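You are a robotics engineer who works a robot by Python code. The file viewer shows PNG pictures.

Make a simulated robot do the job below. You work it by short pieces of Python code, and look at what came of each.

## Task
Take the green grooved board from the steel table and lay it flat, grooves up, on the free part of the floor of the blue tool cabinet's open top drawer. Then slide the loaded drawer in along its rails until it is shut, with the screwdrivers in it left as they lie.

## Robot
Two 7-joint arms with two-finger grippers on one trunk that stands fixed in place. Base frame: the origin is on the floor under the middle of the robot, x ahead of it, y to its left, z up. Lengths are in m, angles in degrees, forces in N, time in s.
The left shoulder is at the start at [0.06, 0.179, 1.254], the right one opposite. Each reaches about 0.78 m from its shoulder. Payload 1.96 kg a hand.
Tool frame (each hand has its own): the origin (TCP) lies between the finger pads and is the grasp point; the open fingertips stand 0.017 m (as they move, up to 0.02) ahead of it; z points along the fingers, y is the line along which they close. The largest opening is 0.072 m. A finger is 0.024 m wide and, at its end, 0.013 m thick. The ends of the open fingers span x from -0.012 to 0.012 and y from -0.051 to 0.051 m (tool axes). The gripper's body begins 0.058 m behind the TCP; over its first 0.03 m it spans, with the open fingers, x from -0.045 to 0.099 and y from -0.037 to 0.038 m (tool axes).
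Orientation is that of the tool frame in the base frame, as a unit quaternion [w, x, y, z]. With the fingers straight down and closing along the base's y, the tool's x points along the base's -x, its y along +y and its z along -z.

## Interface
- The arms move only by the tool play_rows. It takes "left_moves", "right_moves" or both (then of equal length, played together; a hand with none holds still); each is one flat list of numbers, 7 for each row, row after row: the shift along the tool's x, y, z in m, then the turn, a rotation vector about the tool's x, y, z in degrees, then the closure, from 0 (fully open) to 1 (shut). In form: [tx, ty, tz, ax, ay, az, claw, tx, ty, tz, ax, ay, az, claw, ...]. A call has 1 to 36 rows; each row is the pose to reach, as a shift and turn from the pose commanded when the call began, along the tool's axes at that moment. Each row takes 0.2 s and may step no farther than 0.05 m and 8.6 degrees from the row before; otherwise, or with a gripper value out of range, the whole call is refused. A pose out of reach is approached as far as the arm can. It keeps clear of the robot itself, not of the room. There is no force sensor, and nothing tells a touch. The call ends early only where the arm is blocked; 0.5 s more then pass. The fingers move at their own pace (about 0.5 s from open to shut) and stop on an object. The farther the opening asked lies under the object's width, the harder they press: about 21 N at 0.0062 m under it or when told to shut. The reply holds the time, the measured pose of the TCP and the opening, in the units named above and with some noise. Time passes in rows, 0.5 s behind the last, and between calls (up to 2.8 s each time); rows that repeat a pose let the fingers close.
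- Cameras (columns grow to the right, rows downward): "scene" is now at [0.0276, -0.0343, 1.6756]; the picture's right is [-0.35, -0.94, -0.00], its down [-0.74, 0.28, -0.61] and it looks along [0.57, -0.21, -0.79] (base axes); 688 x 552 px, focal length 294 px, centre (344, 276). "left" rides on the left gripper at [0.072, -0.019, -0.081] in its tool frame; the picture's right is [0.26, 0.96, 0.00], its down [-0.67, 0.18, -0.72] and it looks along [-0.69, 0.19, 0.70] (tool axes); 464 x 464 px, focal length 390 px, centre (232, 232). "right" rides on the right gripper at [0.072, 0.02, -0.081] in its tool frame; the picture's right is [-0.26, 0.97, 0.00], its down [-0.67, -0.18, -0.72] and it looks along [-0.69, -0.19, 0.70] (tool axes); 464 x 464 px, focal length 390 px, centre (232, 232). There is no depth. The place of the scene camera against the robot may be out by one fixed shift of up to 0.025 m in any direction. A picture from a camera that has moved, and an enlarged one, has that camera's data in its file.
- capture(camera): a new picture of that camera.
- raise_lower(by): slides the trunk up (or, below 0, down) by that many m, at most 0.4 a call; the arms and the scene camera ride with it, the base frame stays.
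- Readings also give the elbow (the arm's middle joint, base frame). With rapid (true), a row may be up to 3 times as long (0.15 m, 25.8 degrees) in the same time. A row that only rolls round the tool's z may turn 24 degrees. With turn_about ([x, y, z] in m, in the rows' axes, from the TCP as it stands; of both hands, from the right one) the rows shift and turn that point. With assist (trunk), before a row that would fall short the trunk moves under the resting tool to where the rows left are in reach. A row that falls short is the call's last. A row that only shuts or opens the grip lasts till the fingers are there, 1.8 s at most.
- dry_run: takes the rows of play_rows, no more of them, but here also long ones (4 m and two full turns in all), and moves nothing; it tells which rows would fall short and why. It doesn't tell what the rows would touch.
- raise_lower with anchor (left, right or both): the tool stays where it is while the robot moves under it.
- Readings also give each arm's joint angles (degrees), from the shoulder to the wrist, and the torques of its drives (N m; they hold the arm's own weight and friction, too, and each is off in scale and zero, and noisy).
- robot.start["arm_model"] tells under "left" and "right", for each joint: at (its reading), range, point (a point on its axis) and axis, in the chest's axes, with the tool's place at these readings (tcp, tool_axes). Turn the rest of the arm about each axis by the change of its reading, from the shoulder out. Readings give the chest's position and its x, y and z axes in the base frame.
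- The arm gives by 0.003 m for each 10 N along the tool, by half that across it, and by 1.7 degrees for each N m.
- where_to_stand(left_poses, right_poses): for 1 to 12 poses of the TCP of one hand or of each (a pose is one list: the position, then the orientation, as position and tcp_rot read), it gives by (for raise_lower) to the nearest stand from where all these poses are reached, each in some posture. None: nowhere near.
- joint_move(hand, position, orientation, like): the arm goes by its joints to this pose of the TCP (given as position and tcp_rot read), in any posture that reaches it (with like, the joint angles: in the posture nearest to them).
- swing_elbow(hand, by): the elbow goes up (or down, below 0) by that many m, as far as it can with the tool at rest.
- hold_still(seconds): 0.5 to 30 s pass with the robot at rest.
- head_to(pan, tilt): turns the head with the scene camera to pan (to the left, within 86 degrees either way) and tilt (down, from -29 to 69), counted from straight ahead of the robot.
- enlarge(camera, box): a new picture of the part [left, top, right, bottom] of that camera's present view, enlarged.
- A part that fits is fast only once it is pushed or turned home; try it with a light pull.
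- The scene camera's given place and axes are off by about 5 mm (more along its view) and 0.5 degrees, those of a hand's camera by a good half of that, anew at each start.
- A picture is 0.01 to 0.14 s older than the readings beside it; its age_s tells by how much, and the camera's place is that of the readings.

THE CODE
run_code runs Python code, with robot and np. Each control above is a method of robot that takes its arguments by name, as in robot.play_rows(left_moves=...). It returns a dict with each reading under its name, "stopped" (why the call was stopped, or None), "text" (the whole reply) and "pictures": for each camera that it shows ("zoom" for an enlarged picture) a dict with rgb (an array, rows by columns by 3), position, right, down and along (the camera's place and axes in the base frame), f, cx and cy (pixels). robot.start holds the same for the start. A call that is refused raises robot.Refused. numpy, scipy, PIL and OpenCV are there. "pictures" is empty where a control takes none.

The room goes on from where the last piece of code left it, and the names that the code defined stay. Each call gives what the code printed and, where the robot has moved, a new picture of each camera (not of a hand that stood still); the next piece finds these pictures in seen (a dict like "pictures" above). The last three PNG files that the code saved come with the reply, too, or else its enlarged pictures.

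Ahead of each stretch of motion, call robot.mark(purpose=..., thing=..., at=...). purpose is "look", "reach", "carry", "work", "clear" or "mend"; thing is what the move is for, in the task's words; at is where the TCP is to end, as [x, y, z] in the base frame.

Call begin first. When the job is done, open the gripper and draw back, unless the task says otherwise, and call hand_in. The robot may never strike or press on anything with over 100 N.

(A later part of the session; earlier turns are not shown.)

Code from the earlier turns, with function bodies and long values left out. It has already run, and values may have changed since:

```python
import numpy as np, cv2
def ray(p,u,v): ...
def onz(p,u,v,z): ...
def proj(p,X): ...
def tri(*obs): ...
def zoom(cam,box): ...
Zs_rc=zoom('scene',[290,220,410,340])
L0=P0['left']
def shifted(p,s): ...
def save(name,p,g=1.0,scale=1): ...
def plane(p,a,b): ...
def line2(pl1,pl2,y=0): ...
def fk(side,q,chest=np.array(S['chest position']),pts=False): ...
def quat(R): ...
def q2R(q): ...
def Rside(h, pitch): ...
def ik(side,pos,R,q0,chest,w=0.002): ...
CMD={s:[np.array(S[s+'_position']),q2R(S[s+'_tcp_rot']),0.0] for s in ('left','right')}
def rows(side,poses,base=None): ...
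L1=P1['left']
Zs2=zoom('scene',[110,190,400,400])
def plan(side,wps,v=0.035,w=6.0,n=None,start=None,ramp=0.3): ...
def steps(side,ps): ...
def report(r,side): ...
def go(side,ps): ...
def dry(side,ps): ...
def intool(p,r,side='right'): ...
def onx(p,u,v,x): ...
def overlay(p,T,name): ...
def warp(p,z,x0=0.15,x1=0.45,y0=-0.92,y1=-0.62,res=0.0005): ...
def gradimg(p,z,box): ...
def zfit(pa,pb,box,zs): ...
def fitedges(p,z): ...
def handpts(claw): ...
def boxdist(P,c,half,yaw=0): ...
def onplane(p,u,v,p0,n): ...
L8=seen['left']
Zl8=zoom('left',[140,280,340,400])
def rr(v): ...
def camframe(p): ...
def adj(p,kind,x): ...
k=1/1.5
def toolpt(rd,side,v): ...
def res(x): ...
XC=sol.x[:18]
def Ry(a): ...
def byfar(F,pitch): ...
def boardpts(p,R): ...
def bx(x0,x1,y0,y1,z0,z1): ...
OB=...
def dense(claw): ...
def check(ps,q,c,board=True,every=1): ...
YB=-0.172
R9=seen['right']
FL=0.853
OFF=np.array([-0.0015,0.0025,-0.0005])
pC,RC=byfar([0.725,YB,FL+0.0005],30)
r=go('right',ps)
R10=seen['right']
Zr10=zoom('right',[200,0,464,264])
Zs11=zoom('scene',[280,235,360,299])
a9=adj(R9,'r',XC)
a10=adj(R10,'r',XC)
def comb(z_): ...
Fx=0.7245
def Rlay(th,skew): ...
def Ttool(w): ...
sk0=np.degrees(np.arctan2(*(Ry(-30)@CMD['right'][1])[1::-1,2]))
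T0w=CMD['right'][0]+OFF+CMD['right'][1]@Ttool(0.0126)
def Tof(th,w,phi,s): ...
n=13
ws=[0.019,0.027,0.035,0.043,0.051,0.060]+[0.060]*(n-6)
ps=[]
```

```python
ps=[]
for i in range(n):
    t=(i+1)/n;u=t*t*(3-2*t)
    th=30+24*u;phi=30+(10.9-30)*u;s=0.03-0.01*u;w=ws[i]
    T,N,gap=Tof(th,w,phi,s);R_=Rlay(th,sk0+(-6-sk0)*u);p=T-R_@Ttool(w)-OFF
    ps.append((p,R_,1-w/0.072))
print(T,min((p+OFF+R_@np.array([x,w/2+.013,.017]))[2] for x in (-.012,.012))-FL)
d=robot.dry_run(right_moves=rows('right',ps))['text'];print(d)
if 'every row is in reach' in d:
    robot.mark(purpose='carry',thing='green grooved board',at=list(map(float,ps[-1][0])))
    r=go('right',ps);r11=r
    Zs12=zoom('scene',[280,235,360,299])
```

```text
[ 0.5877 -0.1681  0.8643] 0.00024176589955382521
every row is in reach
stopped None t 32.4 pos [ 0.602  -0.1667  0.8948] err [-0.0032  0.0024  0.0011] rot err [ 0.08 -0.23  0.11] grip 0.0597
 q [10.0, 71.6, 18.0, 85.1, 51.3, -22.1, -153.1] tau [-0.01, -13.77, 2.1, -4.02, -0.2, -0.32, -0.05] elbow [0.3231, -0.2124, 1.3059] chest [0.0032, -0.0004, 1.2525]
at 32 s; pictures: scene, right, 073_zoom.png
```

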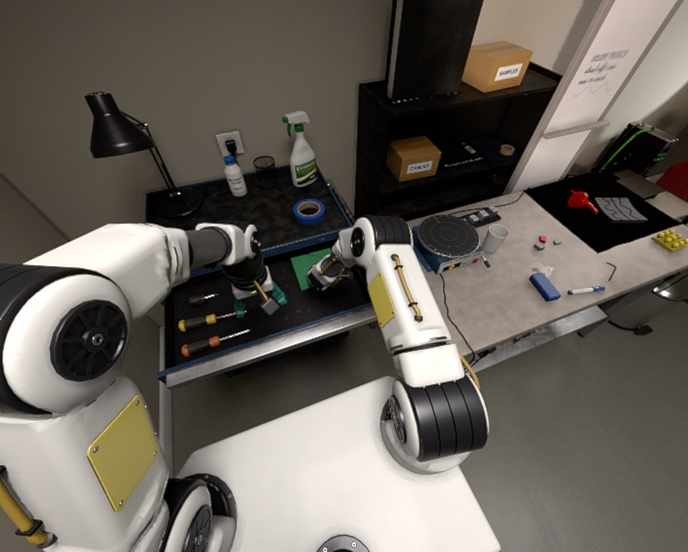

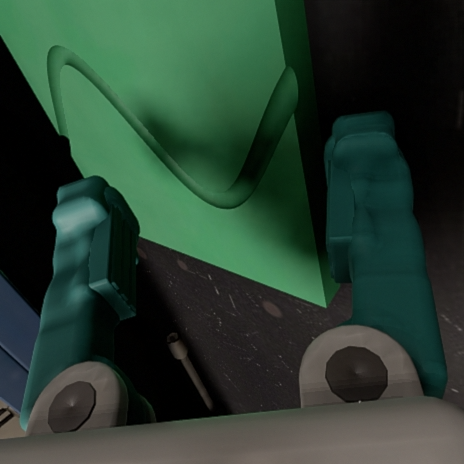

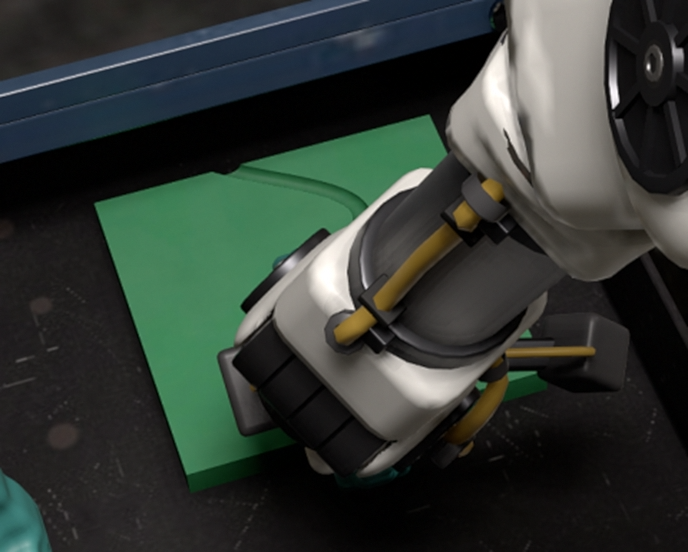

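```python
R11=seen['right'];a11=adj(R11,'r',XC);s12=adj(Zs12,'s',XC)
print('B top',tri((a11,326,308),(s12,187,474)))
print('C top',onz(s12,94,204,FL+.012),'D top',onz(s12,429,115,FL+.012))
print('stain4',onz(a11,272,309,FL),'was',onz(a9,369.5,236,FL),tri((a11,272,309),(a9,369.5,236)))
print('near bottom edge',[onplane(a11,u,v,[0.576,0,0],np.array([1,0,0])) for u,v in ((305,5),(320,130),(340,283))])
Zr11=zoom('right',[270,60,464,254]);save('a.png',Zr11,0.45,1.6)
```

```text
B top (array([ 0.5949, -0.099 ,  0.8662]), [0.0009, 0.0009])
C top [ 0.7458 -0.1008  0.865 ] D top [ 0.7441 -0.2507  0.865 ]
stain4 [ 0.6384 -0.0592  0.853 ] was [ 0.6399 -0.0584  0.853 ] (array([ 0.6384, -0.0596,  0.8536]), [0.0005, 0.0005])
near bottom edge [array([ 0.576 , -0.2117,  0.881 ]), array([ 0.576 , -0.1879,  0.8818]), array([ 0.576 , -0.1397,  0.8823])]
at 32 s; pictures: a.png
```

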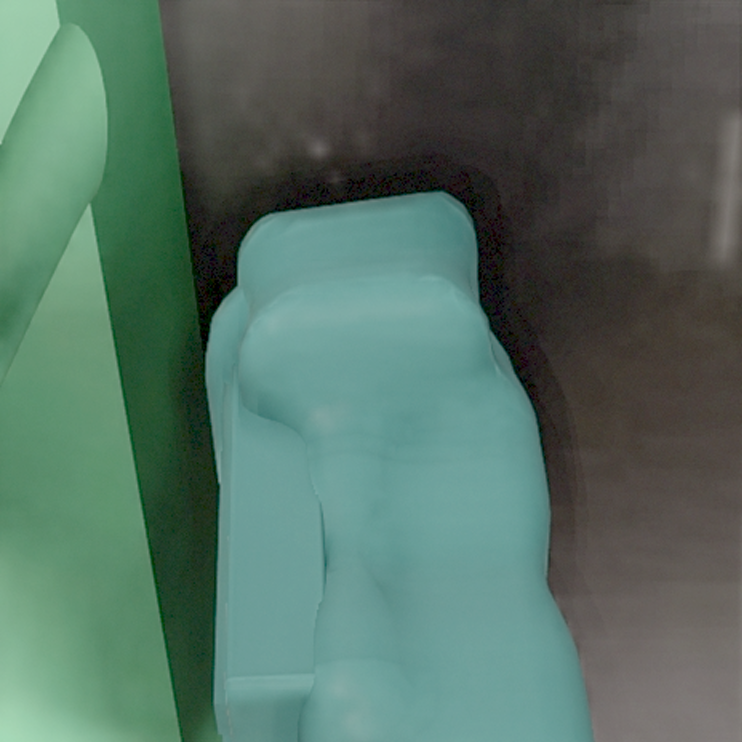

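```python
save('a.png',np.hstack([cv2.resize(p['rgb'][0:232,232:464],None,fx=2.5,fy=2.5,interpolation=cv2.INTER_CUBIC) for p in (L0,L8,L1)]),1.3)
Zs13=zoom('scene',[200,290,400,400]);save('b.png',Zs13,0.5,1.5);save('c.png',Zs2,0.5,1.5)
```

```text
at 32 s; pictures: a.png, b.png, c.png
```

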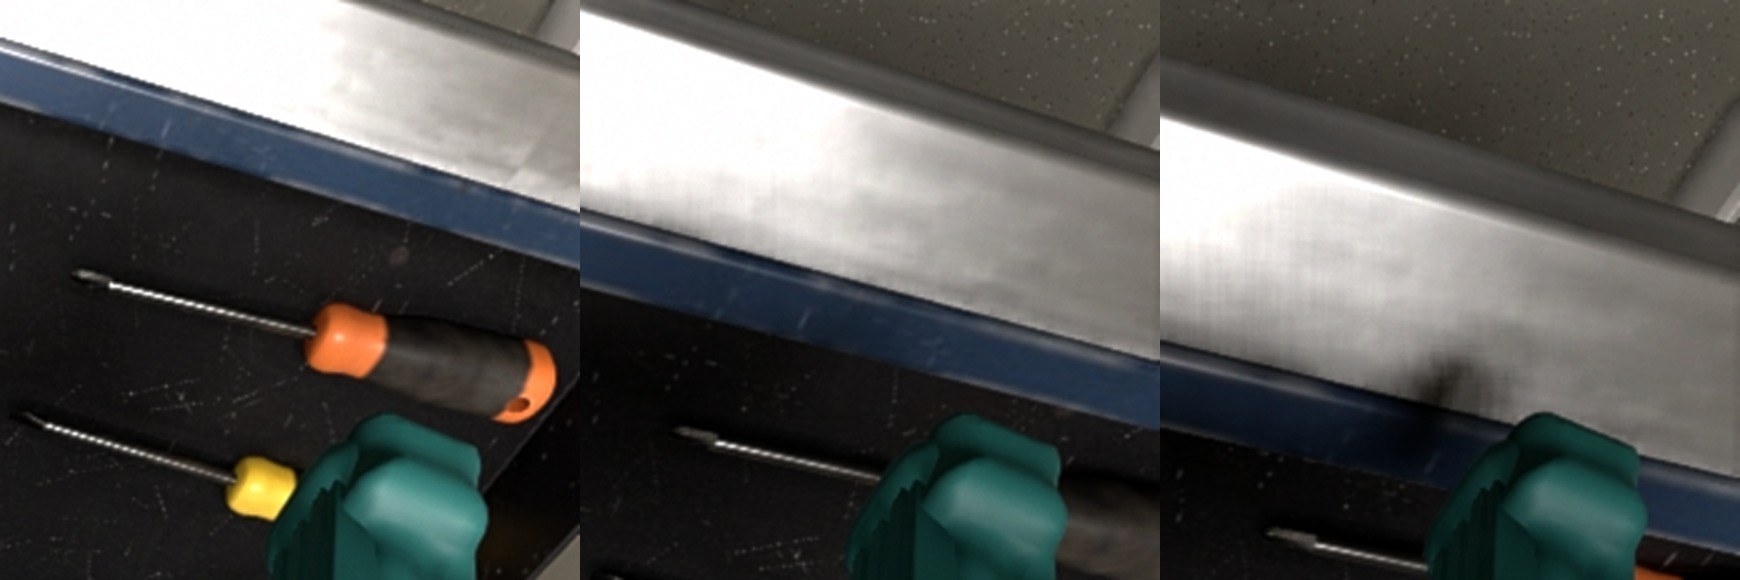

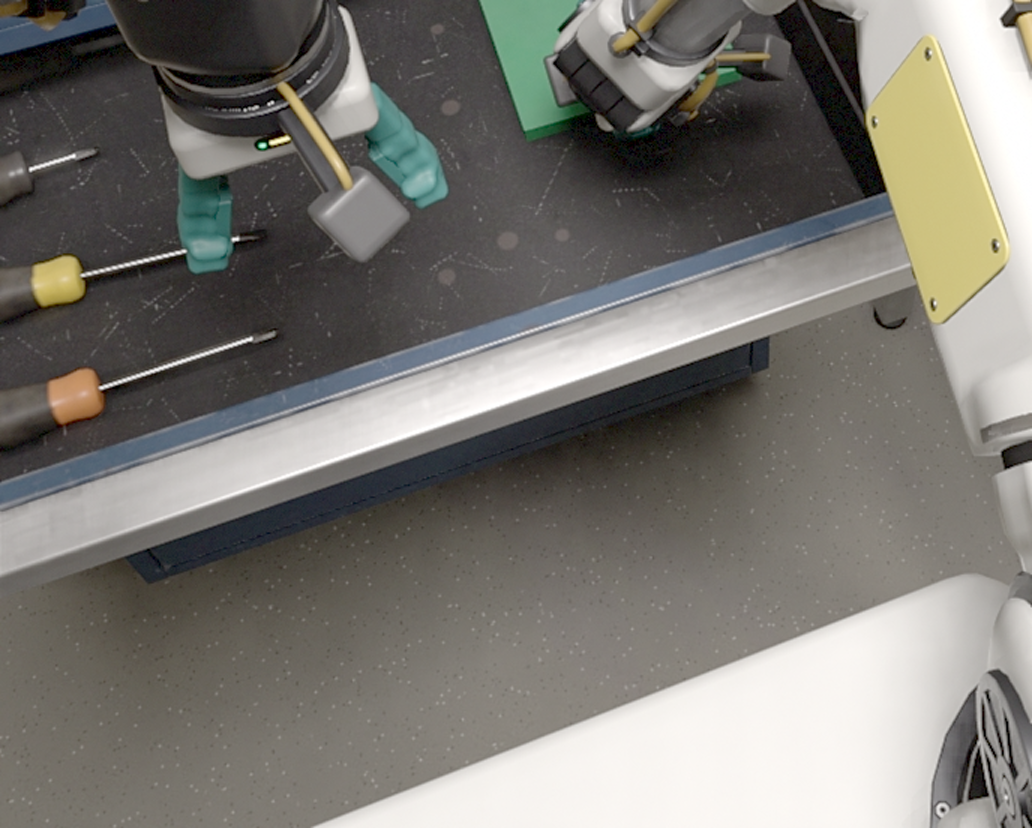

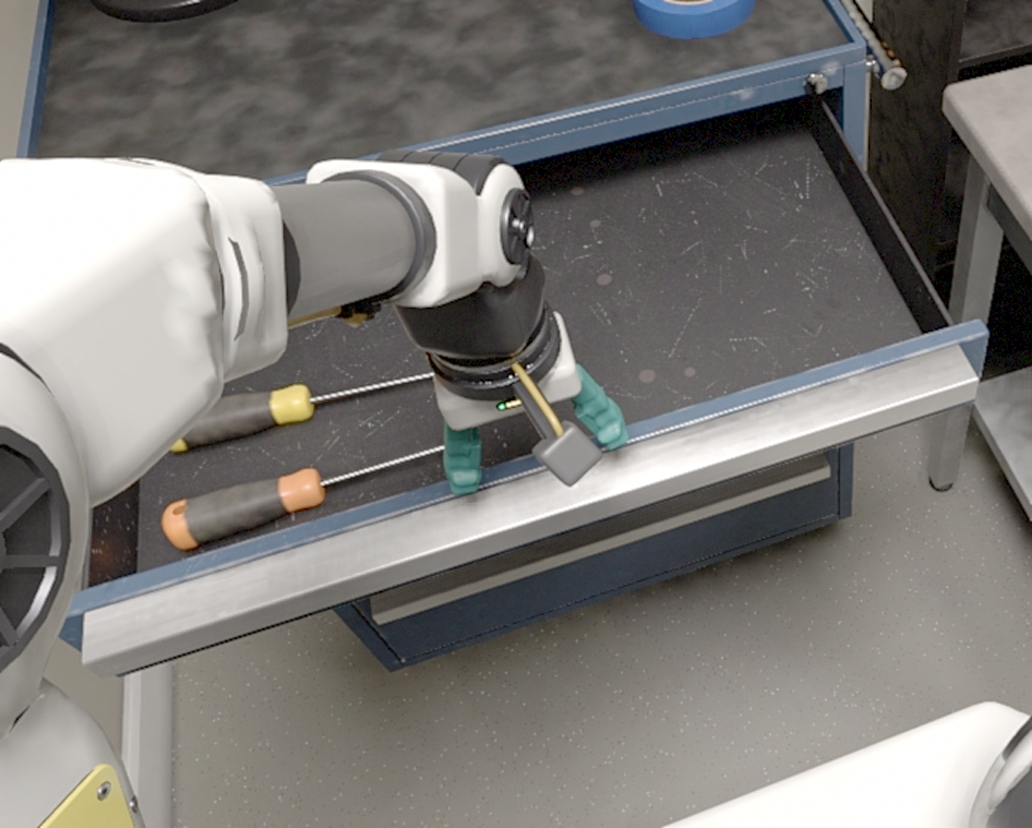

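```python
def pl(p,a,b,off): return plane(adj(p,'l',XC),((a[0]-off)/2.5+232,a[1]/2.5),((b[0]-off)/2.5+232,b[1]/2.5))
def multi(pls,y):
    A=np.array([n_[[0,2]] for o,n_ in pls]);b=np.array([n_@o-n_[1]*y for o,n_ in pls]);return np.linalg.lstsq(A,b,rcond=None)[0]
s13=adj(Zs13,'s',XC);s2=adj(Zs2,'s',XC)
top=[pl(L0,(345,0),(580,74),0),pl(L8,(580,12),(1160,181),580),pl(L1,(1160,116),(1740,274),1160),plane(s13,(0,572*k),(900*k,268*k)),plane(s2,(84*k,660*k),(977*k,380*k))]
bot=[pl(L0,(400,0),(580,55),0),pl(L8,(655,0),(1160,152),580),pl(L1,(1160,57),(1740,222),1160),plane(s13,(30*k,587*k),(912*k,285*k)),plane(s2,(115*k,675*k),(974*k,400*k))]
print('handle top edge',multi(top,0.08),multi(top[:3],0.08),'bottom edge',multi(bot,0.08),multi(bot[:3],0.08))
print('panel front top',multi([pl(L0,(0,40),(580,212),0),pl(L8,(580,210),(1160,360),580),pl(L1,(1160,340),(1740,478),1160)],0.08))
OB['board']=bx(.594,.746,-.251,-.099,.853,.866)
Rq=Rside(0,45);prep=np.array([0.343,-0.13,0.915])
wps=[([0.575,-0.165,0.955],Rlay(52,-5),0.17),([0.49,-0.15,0.998],Rlay(48,-3),0.6),([0.385,-0.135,0.995],Rq,1),([0.343,-0.13,0.96],Rq,1),(prep,Rq,1)]
ps=plan('right',wps,v=0.028,w=5,ramp=0.25)
check(ps,np.array(r['right_joint angles']),np.array(r['chest position']),board=False,every=2)
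dry('right',ps+[(prep+[dx,0,0],Rq,1) for dx in (0.08,0.16,0.24,0.33)])
```

```text
handle top edge [0.3828 0.9336] [0.3867 0.9176] bottom edge [0.3846 0.9044] [0.3888 0.8856]
panel front top [0.4179 0.9273]
[ 0.605  -0.1691  0.8949] 0.17 floor -0.001 board 0.003 [  10.   72.   17.   84.   52.  -21. -154.] 0.0
[ 0.5971 -0.1682  0.9189] 0.17 board 0.021 floor 0.023 [  12.   67.   19.   90.   51.  -22. -152.] 0.0
[ 0.5705 -0.1643  0.9594] 0.18 lefthand 0.056 floor 0.063 [  16.   58.   23.  103.   45.  -26. -147.] 0.0
[ 0.5233 -0.1558  0.9903] 0.42 lefthand 0.052 front 0.066 [  23.   50.   30.  118.   36.  -33. -139.] 0.0
[ 0.4699 -0.1469  0.9979] 0.69 front 0.048 lefthand 0.049 [  28.   47.   34.  131.   27.  -42. -131.] 0.0
[ 0.4134 -0.1388  0.9965] 0.95 front 0.045 lefthand 0.049 [  31.   48.   36.  143.   19.  -53. -124.] 0.0
[ 0.361  -0.1321  0.9846] 1.0 handle 0.046 lefthand 0.054 [  27.   55.   34.  146.   18.  -64. -122.] 0.02
[ 0.343  -0.13    0.9412] 1.0 handle 0.025 front 0.056 [  25.   66.   27.  146.    9.  -73. -119.] 0.003
[ 0.343  -0.13    0.9162] 1.0 handle 0.017 front 0.055 [  24.   71.   24.  142.    6.  -75. -118.] 0.0
[ 0.343 -0.13   0.915] 1.0 handle 0.017 front 0.055 [  24.   71.   24.  142.    6.  -75. -118.] 0.0
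(22, np.float64(0.09000000000000008), np.float64(1.446704323978672)) right hand would fall short: row 12, 13, 14, 15 (row 12: joint 4 at its end (1 is at the shoulder); short by 0.006 m and 0.0 degrees; another posture of the arm reaches the last pose; with assist the robot looks for a place from which the rows are in reach)
at 32 s; pictures: scene
```

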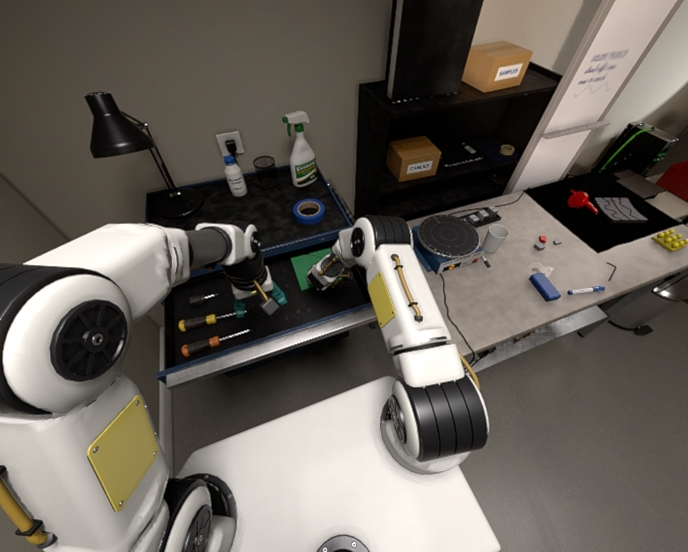

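```python
pc=np.array([0.505,-0.20,1.035])
ps=plan('right',[([0.588,-0.171,0.945],Rlay(54,-6),0.1),(pc,Rlay(52,-6),0.0)],v=0.03,ramp=0.35)
ps=[(p,R_,0.167 if i<2 else 0.0) for i,(p,R_,c_) in enumerate(ps)]
check(ps,np.array(r['right_joint angles']),np.array(r['chest position']),board=False,every=2)
d=robot.dry_run(right_moves=rows('right',ps))['text'];print(steps('right',ps),d)
if 'every row is in reach' in d:
    robot.mark(purpose='clear',thing='green grooved board',at=list(map(float,pc)))
    r=go('right',ps);r12=r
```

```text
[ 0.6048 -0.1691  0.8955] 0.17 floor -0.001 board 0.003 [  10.   72.   17.   84.   52.  -21. -154.] 0.0
[ 0.5953 -0.17    0.928 ] 0.0 floor 0.028 board 0.030 [  11.   65.   18.   91.   54.  -21. -154.] 0.0
[ 0.5706 -0.1751  0.974 ] 0.0 lefthand 0.063 floor 0.074 [  14.   54.   20.  103.   53.  -22. -152.] 0.0
[ 0.534  -0.1883  1.0139] 0.0 lefthand 0.076 front 0.080 [  20.   44.   23.  116.   48.  -23. -148.] 0.0
[ 0.5066 -0.1994  1.034 ] 0.0 front 0.074 lefthand 0.087 [  26.   37.   27.  124.   43.  -24. -143.] 0.0
[ 0.505 -0.2    1.035] 0.0 front 0.073 lefthand 0.088 [  26.   37.   27.  124.   42.  -24. -143.] 0.0
(10, np.float64(0.028398838511768512), np.float64(0.547412550077163)) every row is in reach
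stopped None t 34.6 pos [ 0.5016 -0.1968  1.0344] err [-0.0034  0.0032 -0.0006] rot err [-0.41  0.18  0.2 ] grip 0.0717
 q [22.2, 35.6, 23.8, 125.0, 41.3, -23.5, -139.9] tau [-0.68, -10.5, 1.27, -3.72, -0.15, -0.41, -0.07] elbow [0.2359, -0.2353, 1.4555] chest [0.0027, -0.0005, 1.2529]
at 35 s; pictures: scene, right
```

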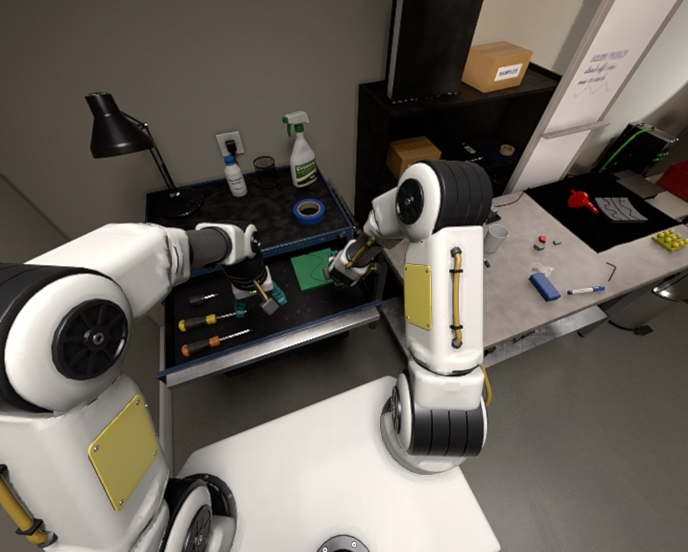

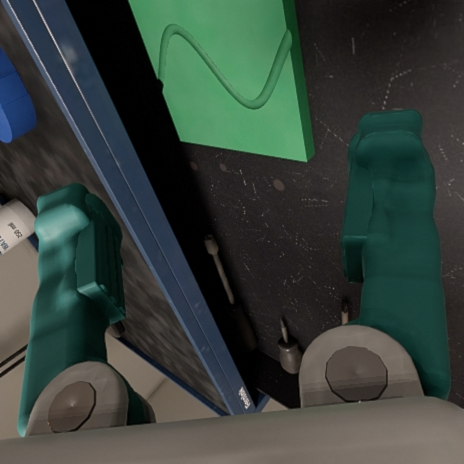

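```python
R12=seen['right'];a12=adj(R12,'r',XC);S12=seen['scene']
print('B',tri((a11,326,308),(a12,307,162),(s12,187,474)),'C',tri((a12,181,140),(s12,94,204)))
Zs14=zoom('scene',[160,225,380,380]);Zr12=zoom('right',[0,0,464,464])
Rl=Ry(-40)@q2R([0,0,1,0]);prel=np.array([0.350,0.008,0.911])
ps=plan('left',[([0.358,0.012,1.0],Ry(-24)@q2R([0,0,1,0]),0.9),(prel,Rl,1)],v=0.03,w=5.5,ramp=0.3)
for p,R_,cl in ps:
    H=dense(cl)@R_.T+p;print(p,round(cl,2),round(min(boxdist(H,*OB[k_]) for k_ in ('front','handle')),3))
d=robot.dry_run(left_moves=rows('left',ps+[(prel+[dx,0,0],Rl,1) for dx in np.arange(0.04,0.341,0.03)]))['text'];print(steps('left',ps),d)
ps_l=ps
```

```text
B (array([ 0.5947, -0.0988,  0.8664]), [0.0009, 0.0006, 0.001]) C (array([ 0.7442, -0.1004,  0.8659]), [0.0006, 0.0006])
[0.4016 0.0174 1.1328] 0.02 0.186
[0.3971 0.0171 1.1233] 0.11 0.177
[0.3881 0.0163 1.1033] 0.3 0.158
[0.378  0.0153 1.0778] 0.52 0.135
[0.3693 0.0142 1.0516] 0.69 0.112
[0.3625 0.0131 1.0252] 0.83 0.086
[0.3578 0.0119 0.9985] 0.9 0.062
[0.3543 0.0108 0.9715] 0.95 0.04
[0.3515 0.0095 0.9445] 0.98 0.017
[0.3502 0.0086 0.9231] 1.0 0.009
[0.35   0.0081 0.9127] 1.0 0.009
[0.35  0.008 0.911] 1.0 0.009
(12, np.float64(0.027590824754214364), np.float64(4.853428202861242)) every row is in reach
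at 35 s; pictures: scene, 082_zoom.png, 083_zoom.png
```

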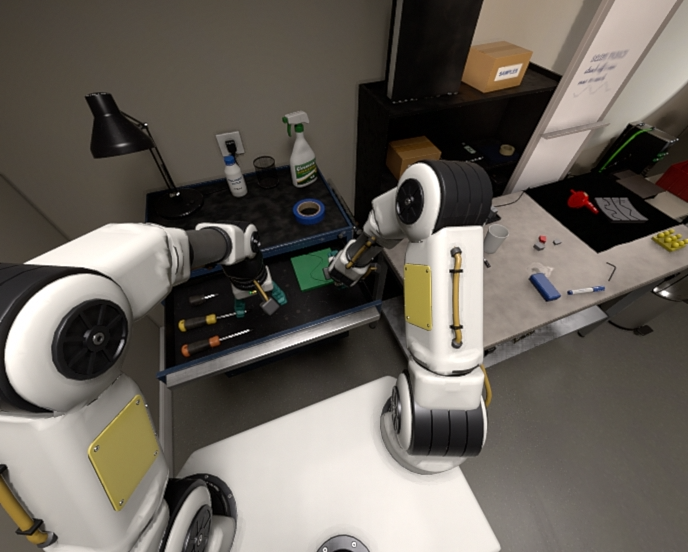

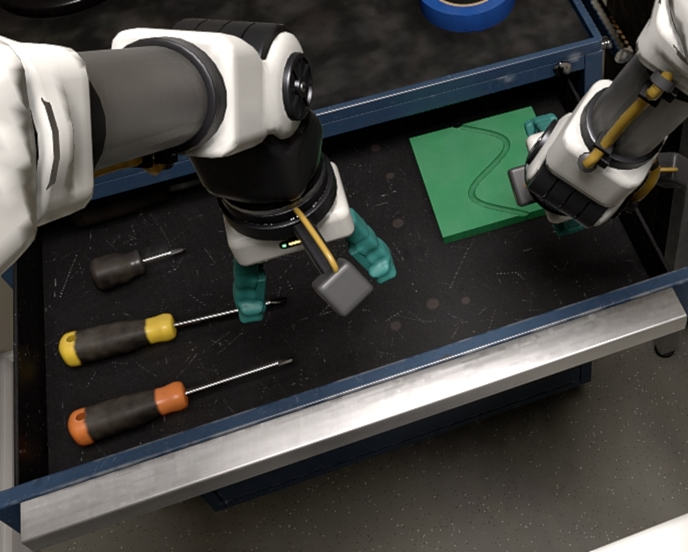

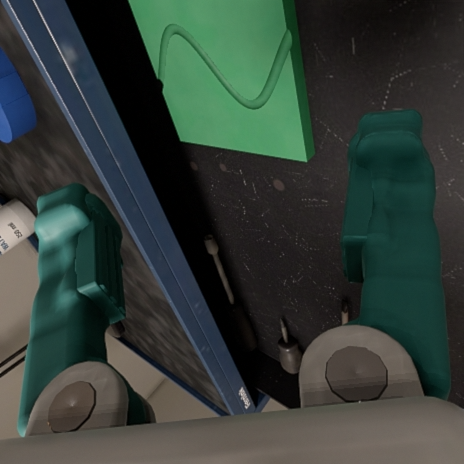

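```python
prel=np.array([0.348,0.008,0.911])
ps=plan('left',[([0.355,0.012,1.0],Ry(-24)@q2R([0,0,1,0]),1.0),(prel,Rl,1)],v=0.03,w=5.5,ramp=0.3)
robot.mark(purpose='reach',thing="tool cabinet's top drawer",at=list(map(float,prel)))
r=go('left',ps);r13=r
```

```text
stopped None t 38.6 pos [0.3465 0.01   0.9114] err [-0.0015  0.002   0.0004] rot err [-0.03 -0.24 -0.25] grip 0.0
 q [-76.2, 63.1, -24.1, 131.0, 29.5, -32.2, 39.9] tau [0.0, -11.91, -2.69, 0.8, 0.37, -0.45, 0.02] elbow [0.135, -0.0649, 1.3474] chest [0.0017, -0.0014, 1.2535]
at 39 s; pictures: scene, left
```

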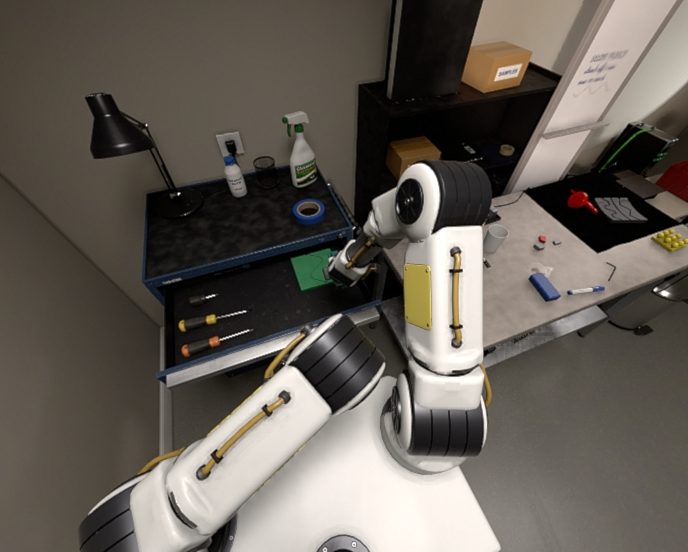

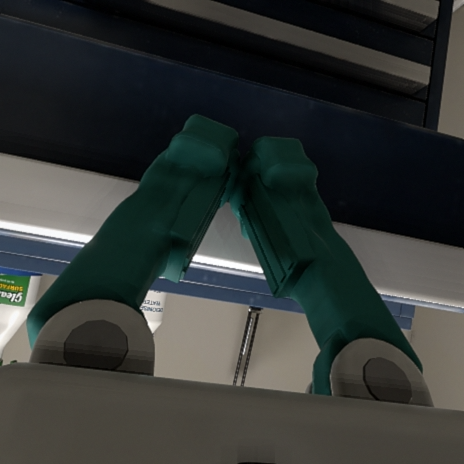

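```python
L13=seen['left'];l13=adj(L13,'l',XC);S13=seen['scene']
Zl13=zoom('left',[0,0,464,464]);save('a.png',Zl13,0.5,2)
b13=plane(l13,(0,153),(464,247));t13=plane(l13,(0,220),(464,306))
print('cam',l13['position'],'handle bottom',multi(bot[:3]+[b13],0.0),'top',multi(top[:3]+[t13],0.0))
Zs15=zoom('scene',[135,235,275,395]);save('b.png',Zs15,0.55,1.6)
```

```text
cam [ 0.2427 -0.0092  0.929 ] handle bottom [0.3855 0.9038] top [0.385  0.9268]
at 39 s; pictures: a.png, b.png
```

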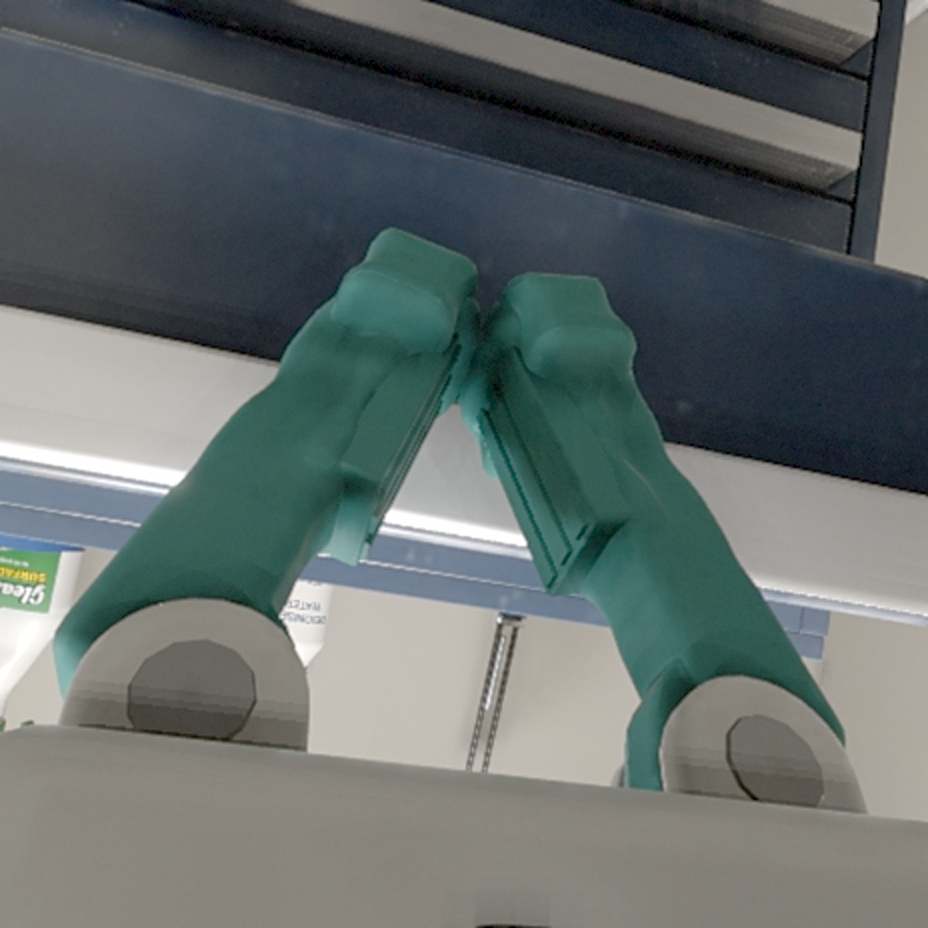

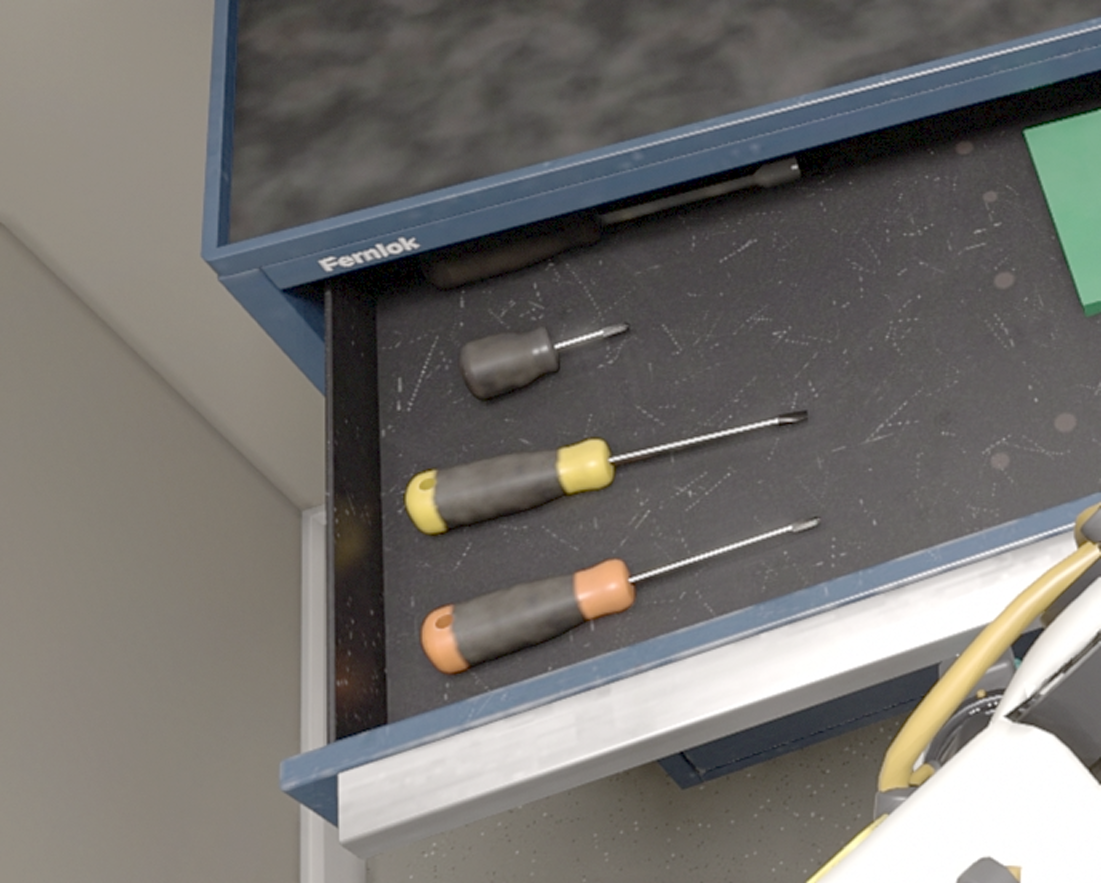

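```python
def pushrows(x0,x1,vel,z0,z1):
    vel=np.array(vel,float);xs=x0+np.cumsum(vel)*0.2
    return [(np.array([x,0.008,z0+(z1-z0)*min(1,(i+1)/3)]),Rl,1) for i,x in enumerate(xs)]
acc=[0.014+(0.06-0.014)*(0.5-0.5*np.cos(np.pi*(i+1)/7)) for i in range(7)]
dec=[0.06*(0.5+0.5*np.cos(np.pi*(i+1)/8)) for i in range(7)]
vel=[0.014,0.026,0.022,0.015]+[0.014]*4+acc+[0.06]*6+dec
ps=pushrows(0.348,None,vel,0.911,0.921);print(len(ps),ps[-1][0])
d=robot.dry_run(left_moves=rows('left',ps))['text'];print(d)
if 'every row is in reach' in d:
    robot.mark(purpose='work',thing="tool cabinet's top drawer",at=list(map(float,ps[-1][0])))
    r=go('left',ps);r14=r
    Zs16=zoom('scene',[135,215,295,375]);R14=robot.capture(camera='right')['pictures']['right'];save('a.png',Zs16,0.55,1.6);save('b.png',R14,0.6,1.6)
```

```text
28 [0.545 0.008 0.921]
every row is in reach
stopped None t 44.3 pos [0.5422 0.0089 0.9207] err [-0.0028  0.0009 -0.0003] rot err [-0.03  0.12 -0.25] grip 0.0
 q [-47.9, 67.6, -26.3, 96.8, 9.7, -13.2, 33.8] tau [1.05, -17.54, -5.43, -5.64, 0.36, -0.89, -0.06] elbow [0.245, -0.0055, 1.3259] chest [0.0016, -0.0012, 1.2535]
at 44 s; pictures: scene, left, a.png, b.png
```

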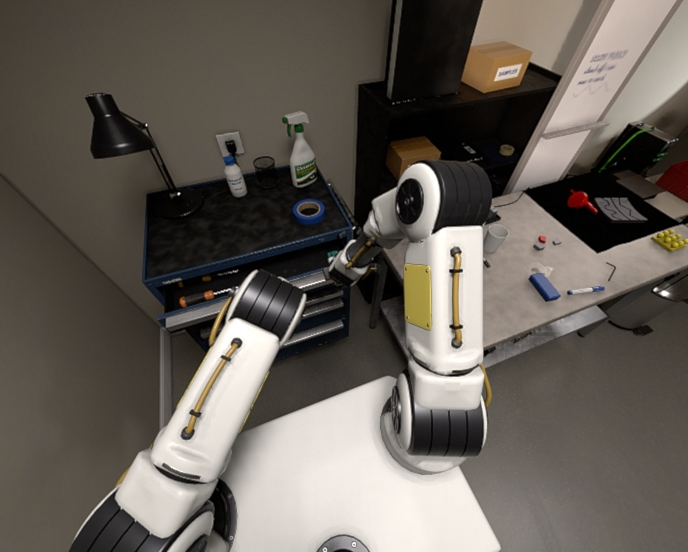

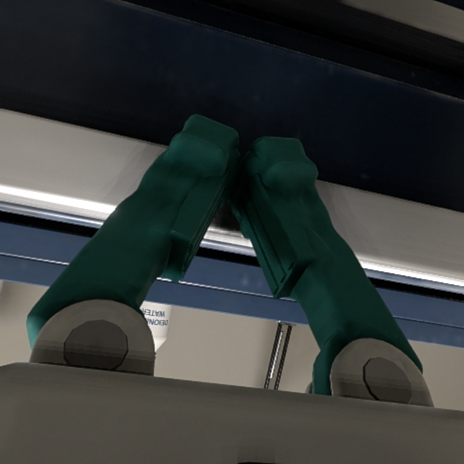

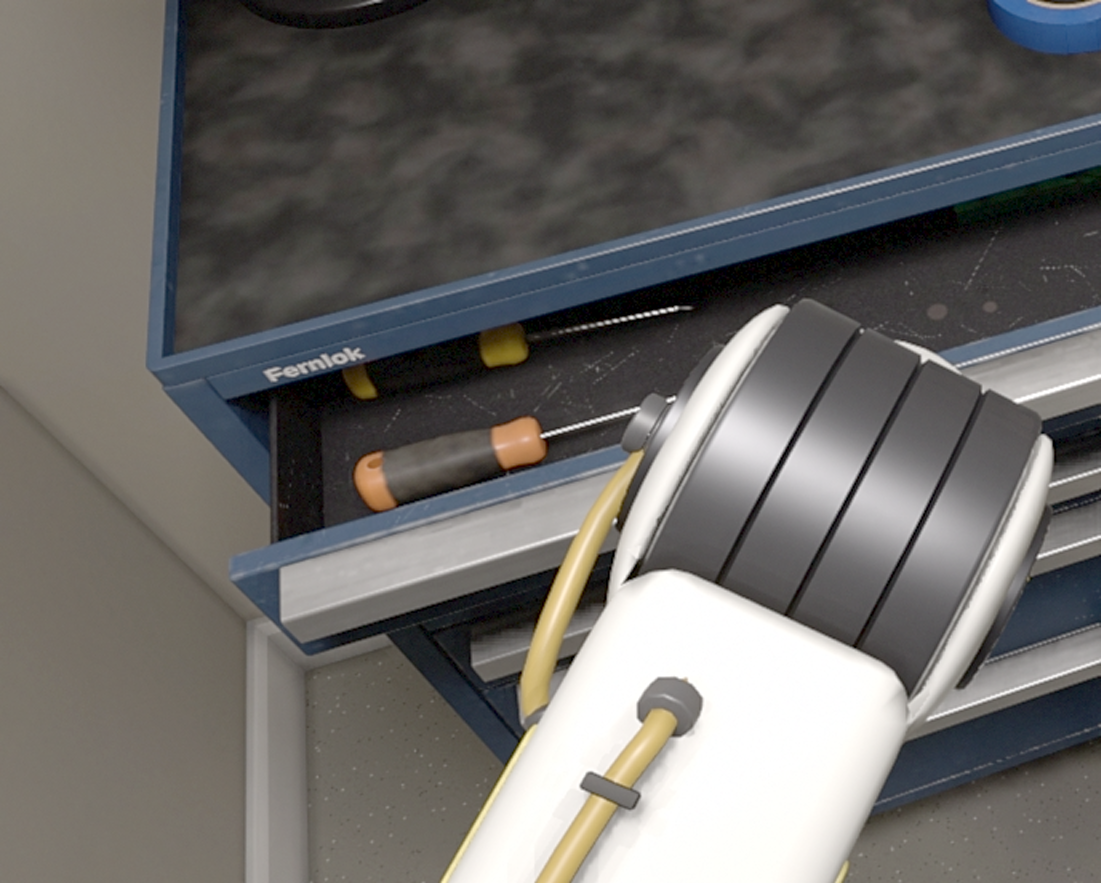

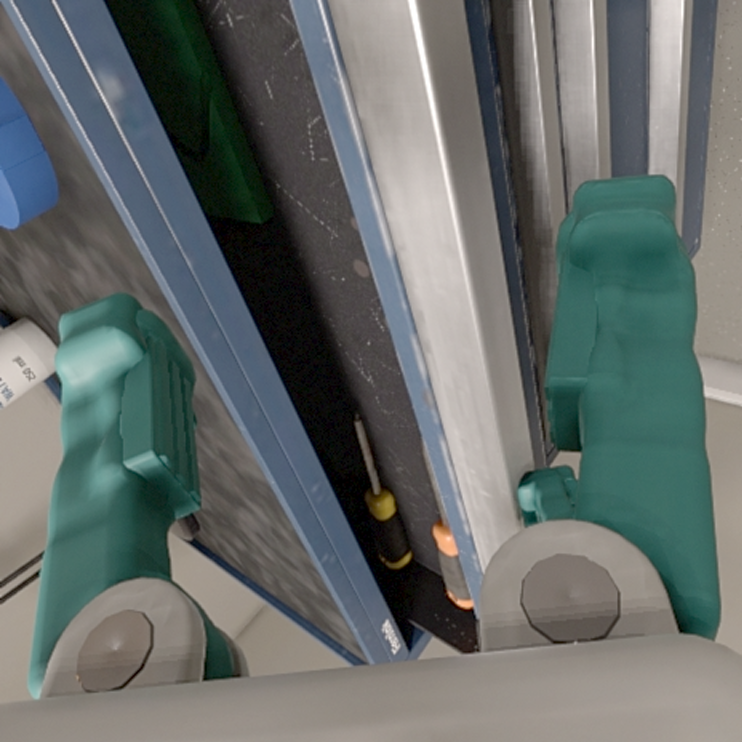

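```python
s15=adj(Zs15,'s',XC);s16=adj(Zs16,'s',XC);k6=1/1.6
for nme,a,b,z_ in (('panel corner',(281,788),(231,580),.927),('orange neck',(632,580),(543,436),.868),('orange hole',(444,621),(372,463),.878),('yellow neck',(611,461),(528,339),.868),('yellow tip',(806,414),(693,308),.857),('stain1',(1065,422),(937,311),.853),('board B',(1085,305),(955,208),.865)):
    p1=onz(s15,a[0]*k6,a[1]*k6,z_);p2=onz(s16,b[0]*k6,b[1]*k6,z_);print(nme,p1,p2,p2-p1)
print('rail lower corner',onz(s16,224*k6,398*k6,.930))
r14c=adj(R14,'r',XC)
rail=[plane(s16,(224*k6,398*k6),(1100*k6,168*k6)),plane(r14c,(105*k6,0),(380*k6,600*k6)),plane(adj(Zl8,'l',XC),(52*k,436*k),(585*k,495*k))]
print('rail lower edge',multi(rail,0.0))
print('panel outer top',onz(r14c,330*k6,0,.927),onz(r14c,455*k6,480*k6,.927))
```

```text
panel corner [0.422  0.3252 0.927 ] [0.5991 0.3242 0.927 ] [ 0.177 -0.001  0.   ]
orange neck [0.5067 0.1778 0.868 ] [0.6836 0.1778 0.868 ] [ 0.177 -0.    -0.   ]
orange hole [0.5118 0.2696 0.878 ] [0.6913 0.2707 0.878 ] [ 0.1795  0.0011 -0.    ]
yellow neck [0.5857 0.1805 0.868 ] [0.763 0.179 0.868] [ 0.1773 -0.0015  0.    ]
yellow tip [0.5851 0.0734 0.857 ] [0.7614 0.0797 0.857 ] [0.1764 0.0063 0.    ]
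stain1 [ 0.5283 -0.067   0.853 ] [ 0.7062 -0.0674  0.853 ] [ 0.1779 -0.0004  0.    ]
board B [ 0.5963 -0.0999  0.865 ] [ 0.7788 -0.0997  0.865 ] [0.1824 0.0002 0.    ]
rail lower corner [0.723  0.3273 0.93  ]
rail lower edge [0.7152 0.9352]
panel outer top [ 0.5952 -0.2302  0.927 ] [0.5977 0.0062 0.927 ]
at 44 s; pictures: none, as the robot has not moved
```

```python
acc=[0.055*(0.5-0.5*np.cos(np.pi*(i+1)/7)) for i in range(7)]
dec=[0.01+0.045*(0.5+0.5*np.cos(np.pi*(i+1)/7)) for i in range(7)]
vel=np.array(acc+[0.055]*3+dec+[0.01,0.008,0.005]);vel*=(0.664-0.545)/(vel.sum()*0.2)
ps=pushrows(0.545,None,vel,0.921,0.921);print(len(ps),ps[-1][0],vel.max())
d=robot.dry_run(left_moves=rows('left',ps))['text'];print(d)
if 'every row is in reach' in d:
    robot.mark(purpose='work',thing="tool cabinet's top drawer",at=list(map(float,ps[-1][0])))
    r=go('left',ps);r15=r
    Zs17=zoom('scene',[135,255,215,335]);R15=robot.capture(camera='right')['pictures']['right'];Zr15=zoom('right',[0,0,232,232]);save('a.png',Zs17,0.55,1.4);save('b.png',R15,0.6,1.6);save('c.png',Zr15,0.7,1.6)
```

```text
20 [0.664 0.008 0.921] 0.05338499184339315
every row is in reach
stopped None t 48.5 pos [0.6629 0.0101 0.9215] err [-0.0011  0.0021  0.0005] rot err [-0.03  0.01 -0.25] grip 0.0
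 q [-31.7, 80.5, -22.2, 59.6, 4.9, 5.8, 29.9] tau [-0.14, -18.97, -2.54, -6.31, 0.12, -0.47, -0.03] elbow [0.2971, 0.048, 1.2663] chest [0.004, -0.0012, 1.2533]
at 49 s; pictures: scene, left, a.png, b.png, c.png
```

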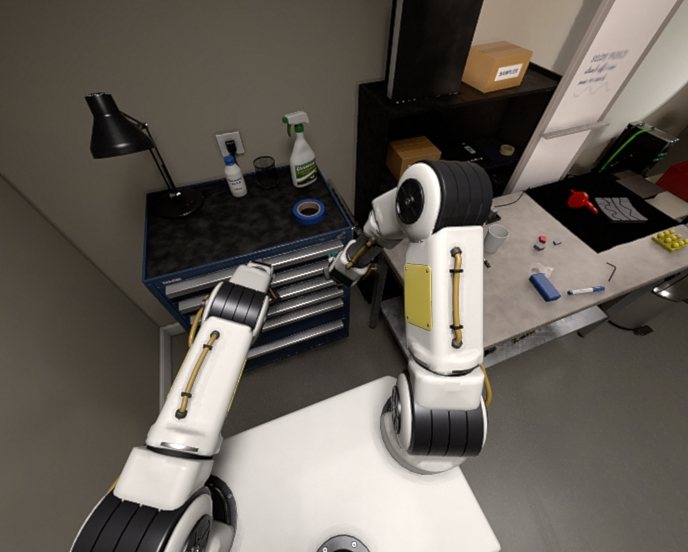

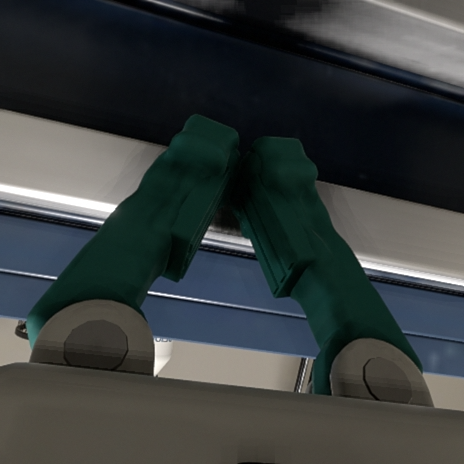

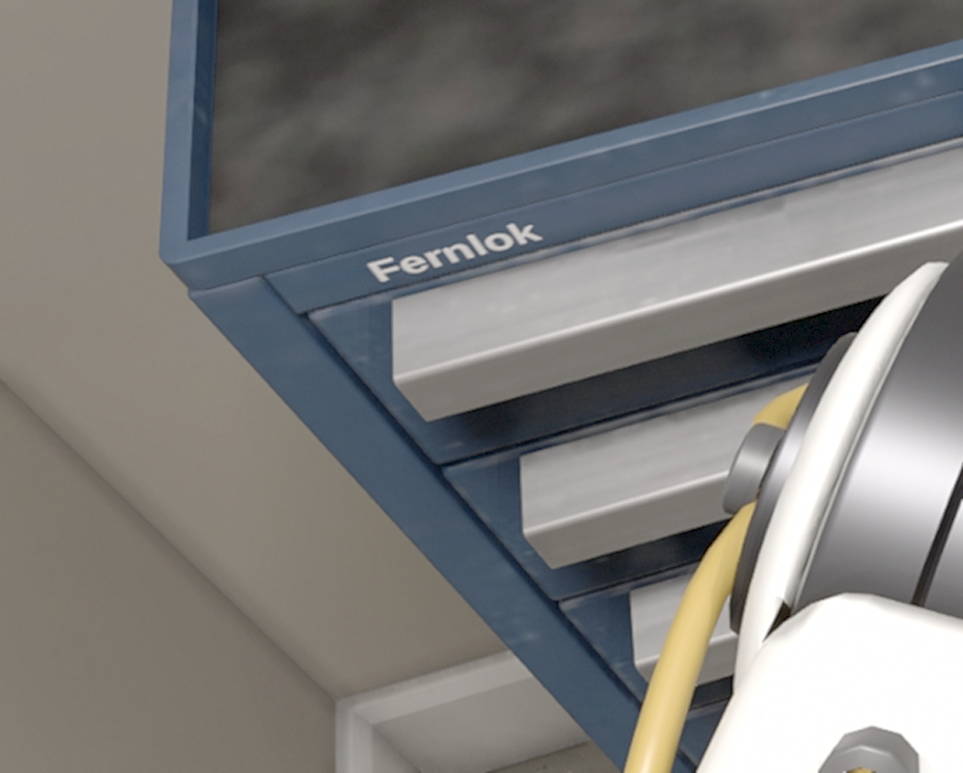

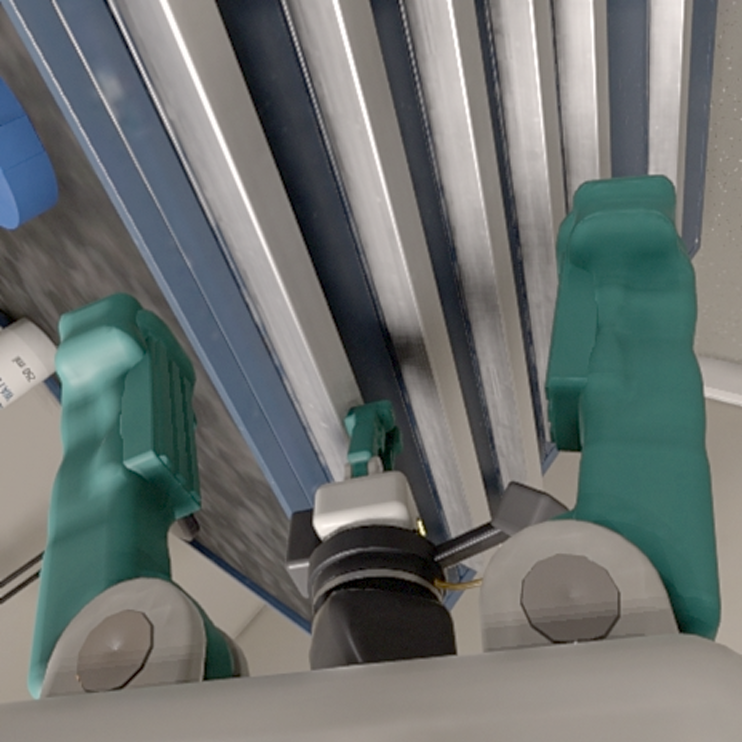

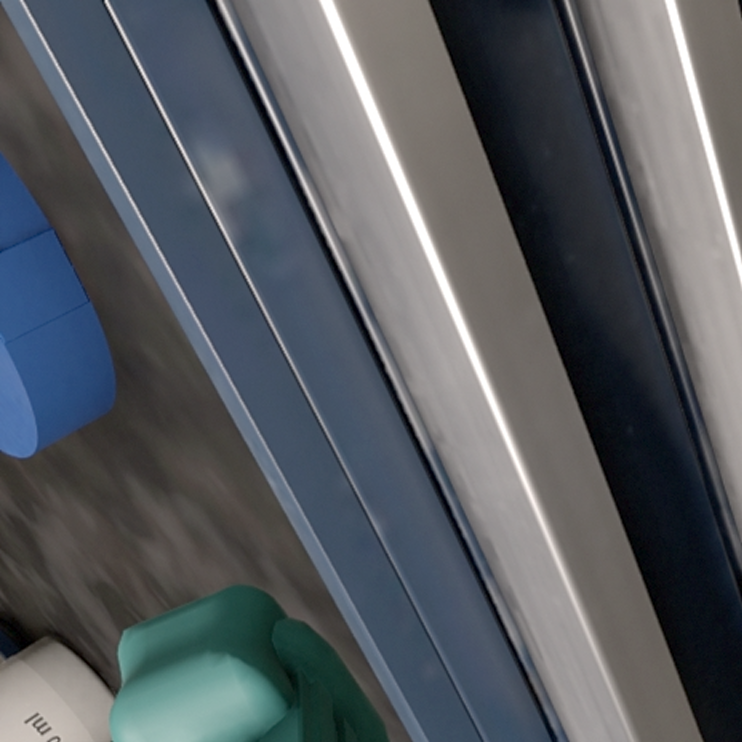

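```python
pe=np.array([0.667,0.008,0.921])
robot.mark(purpose='work',thing="tool cabinet's top drawer",at=list(map(float,pe)))
r=go('left',plan('left',[(pe,Rl,1)],n=3,ramp=0.45))
Zs18=zoom('scene',[135,255,215,335]);Zr18=zoom('right',[0,0,232,232])
def g(p): return cv2.cvtColor(p['rgb'],cv2.COLOR_RGB2GRAY)
for v in (20,120,220): print(v,[int(np.argmax(cv2.blur(g(p),(3,3))[v,170:340]))+170 for p in (Zr15,Zr18)])
save('a.png',Zs18,0.55,1.4)
```

```text
stopped None t 49.4 pos [0.6656 0.0084 0.9218] err [-0.0014  0.0004  0.0008] rot err [ 0.04  0.01 -0.11] grip 0.0
 q [-31.2, 81.3, -22.1, 58.0, 4.9, 6.6, 29.8] tau [0.34, -20.11, -2.97, -8.04, 0.05, -0.72, -0.08] elbow [0.2982, 0.0467, 1.2649] chest [0.0018, -0.0028, 1.2543]
20 [210, 211]
120 [252, 253]
220 [294, 295]
at 49 s; pictures: scene, a.png
```

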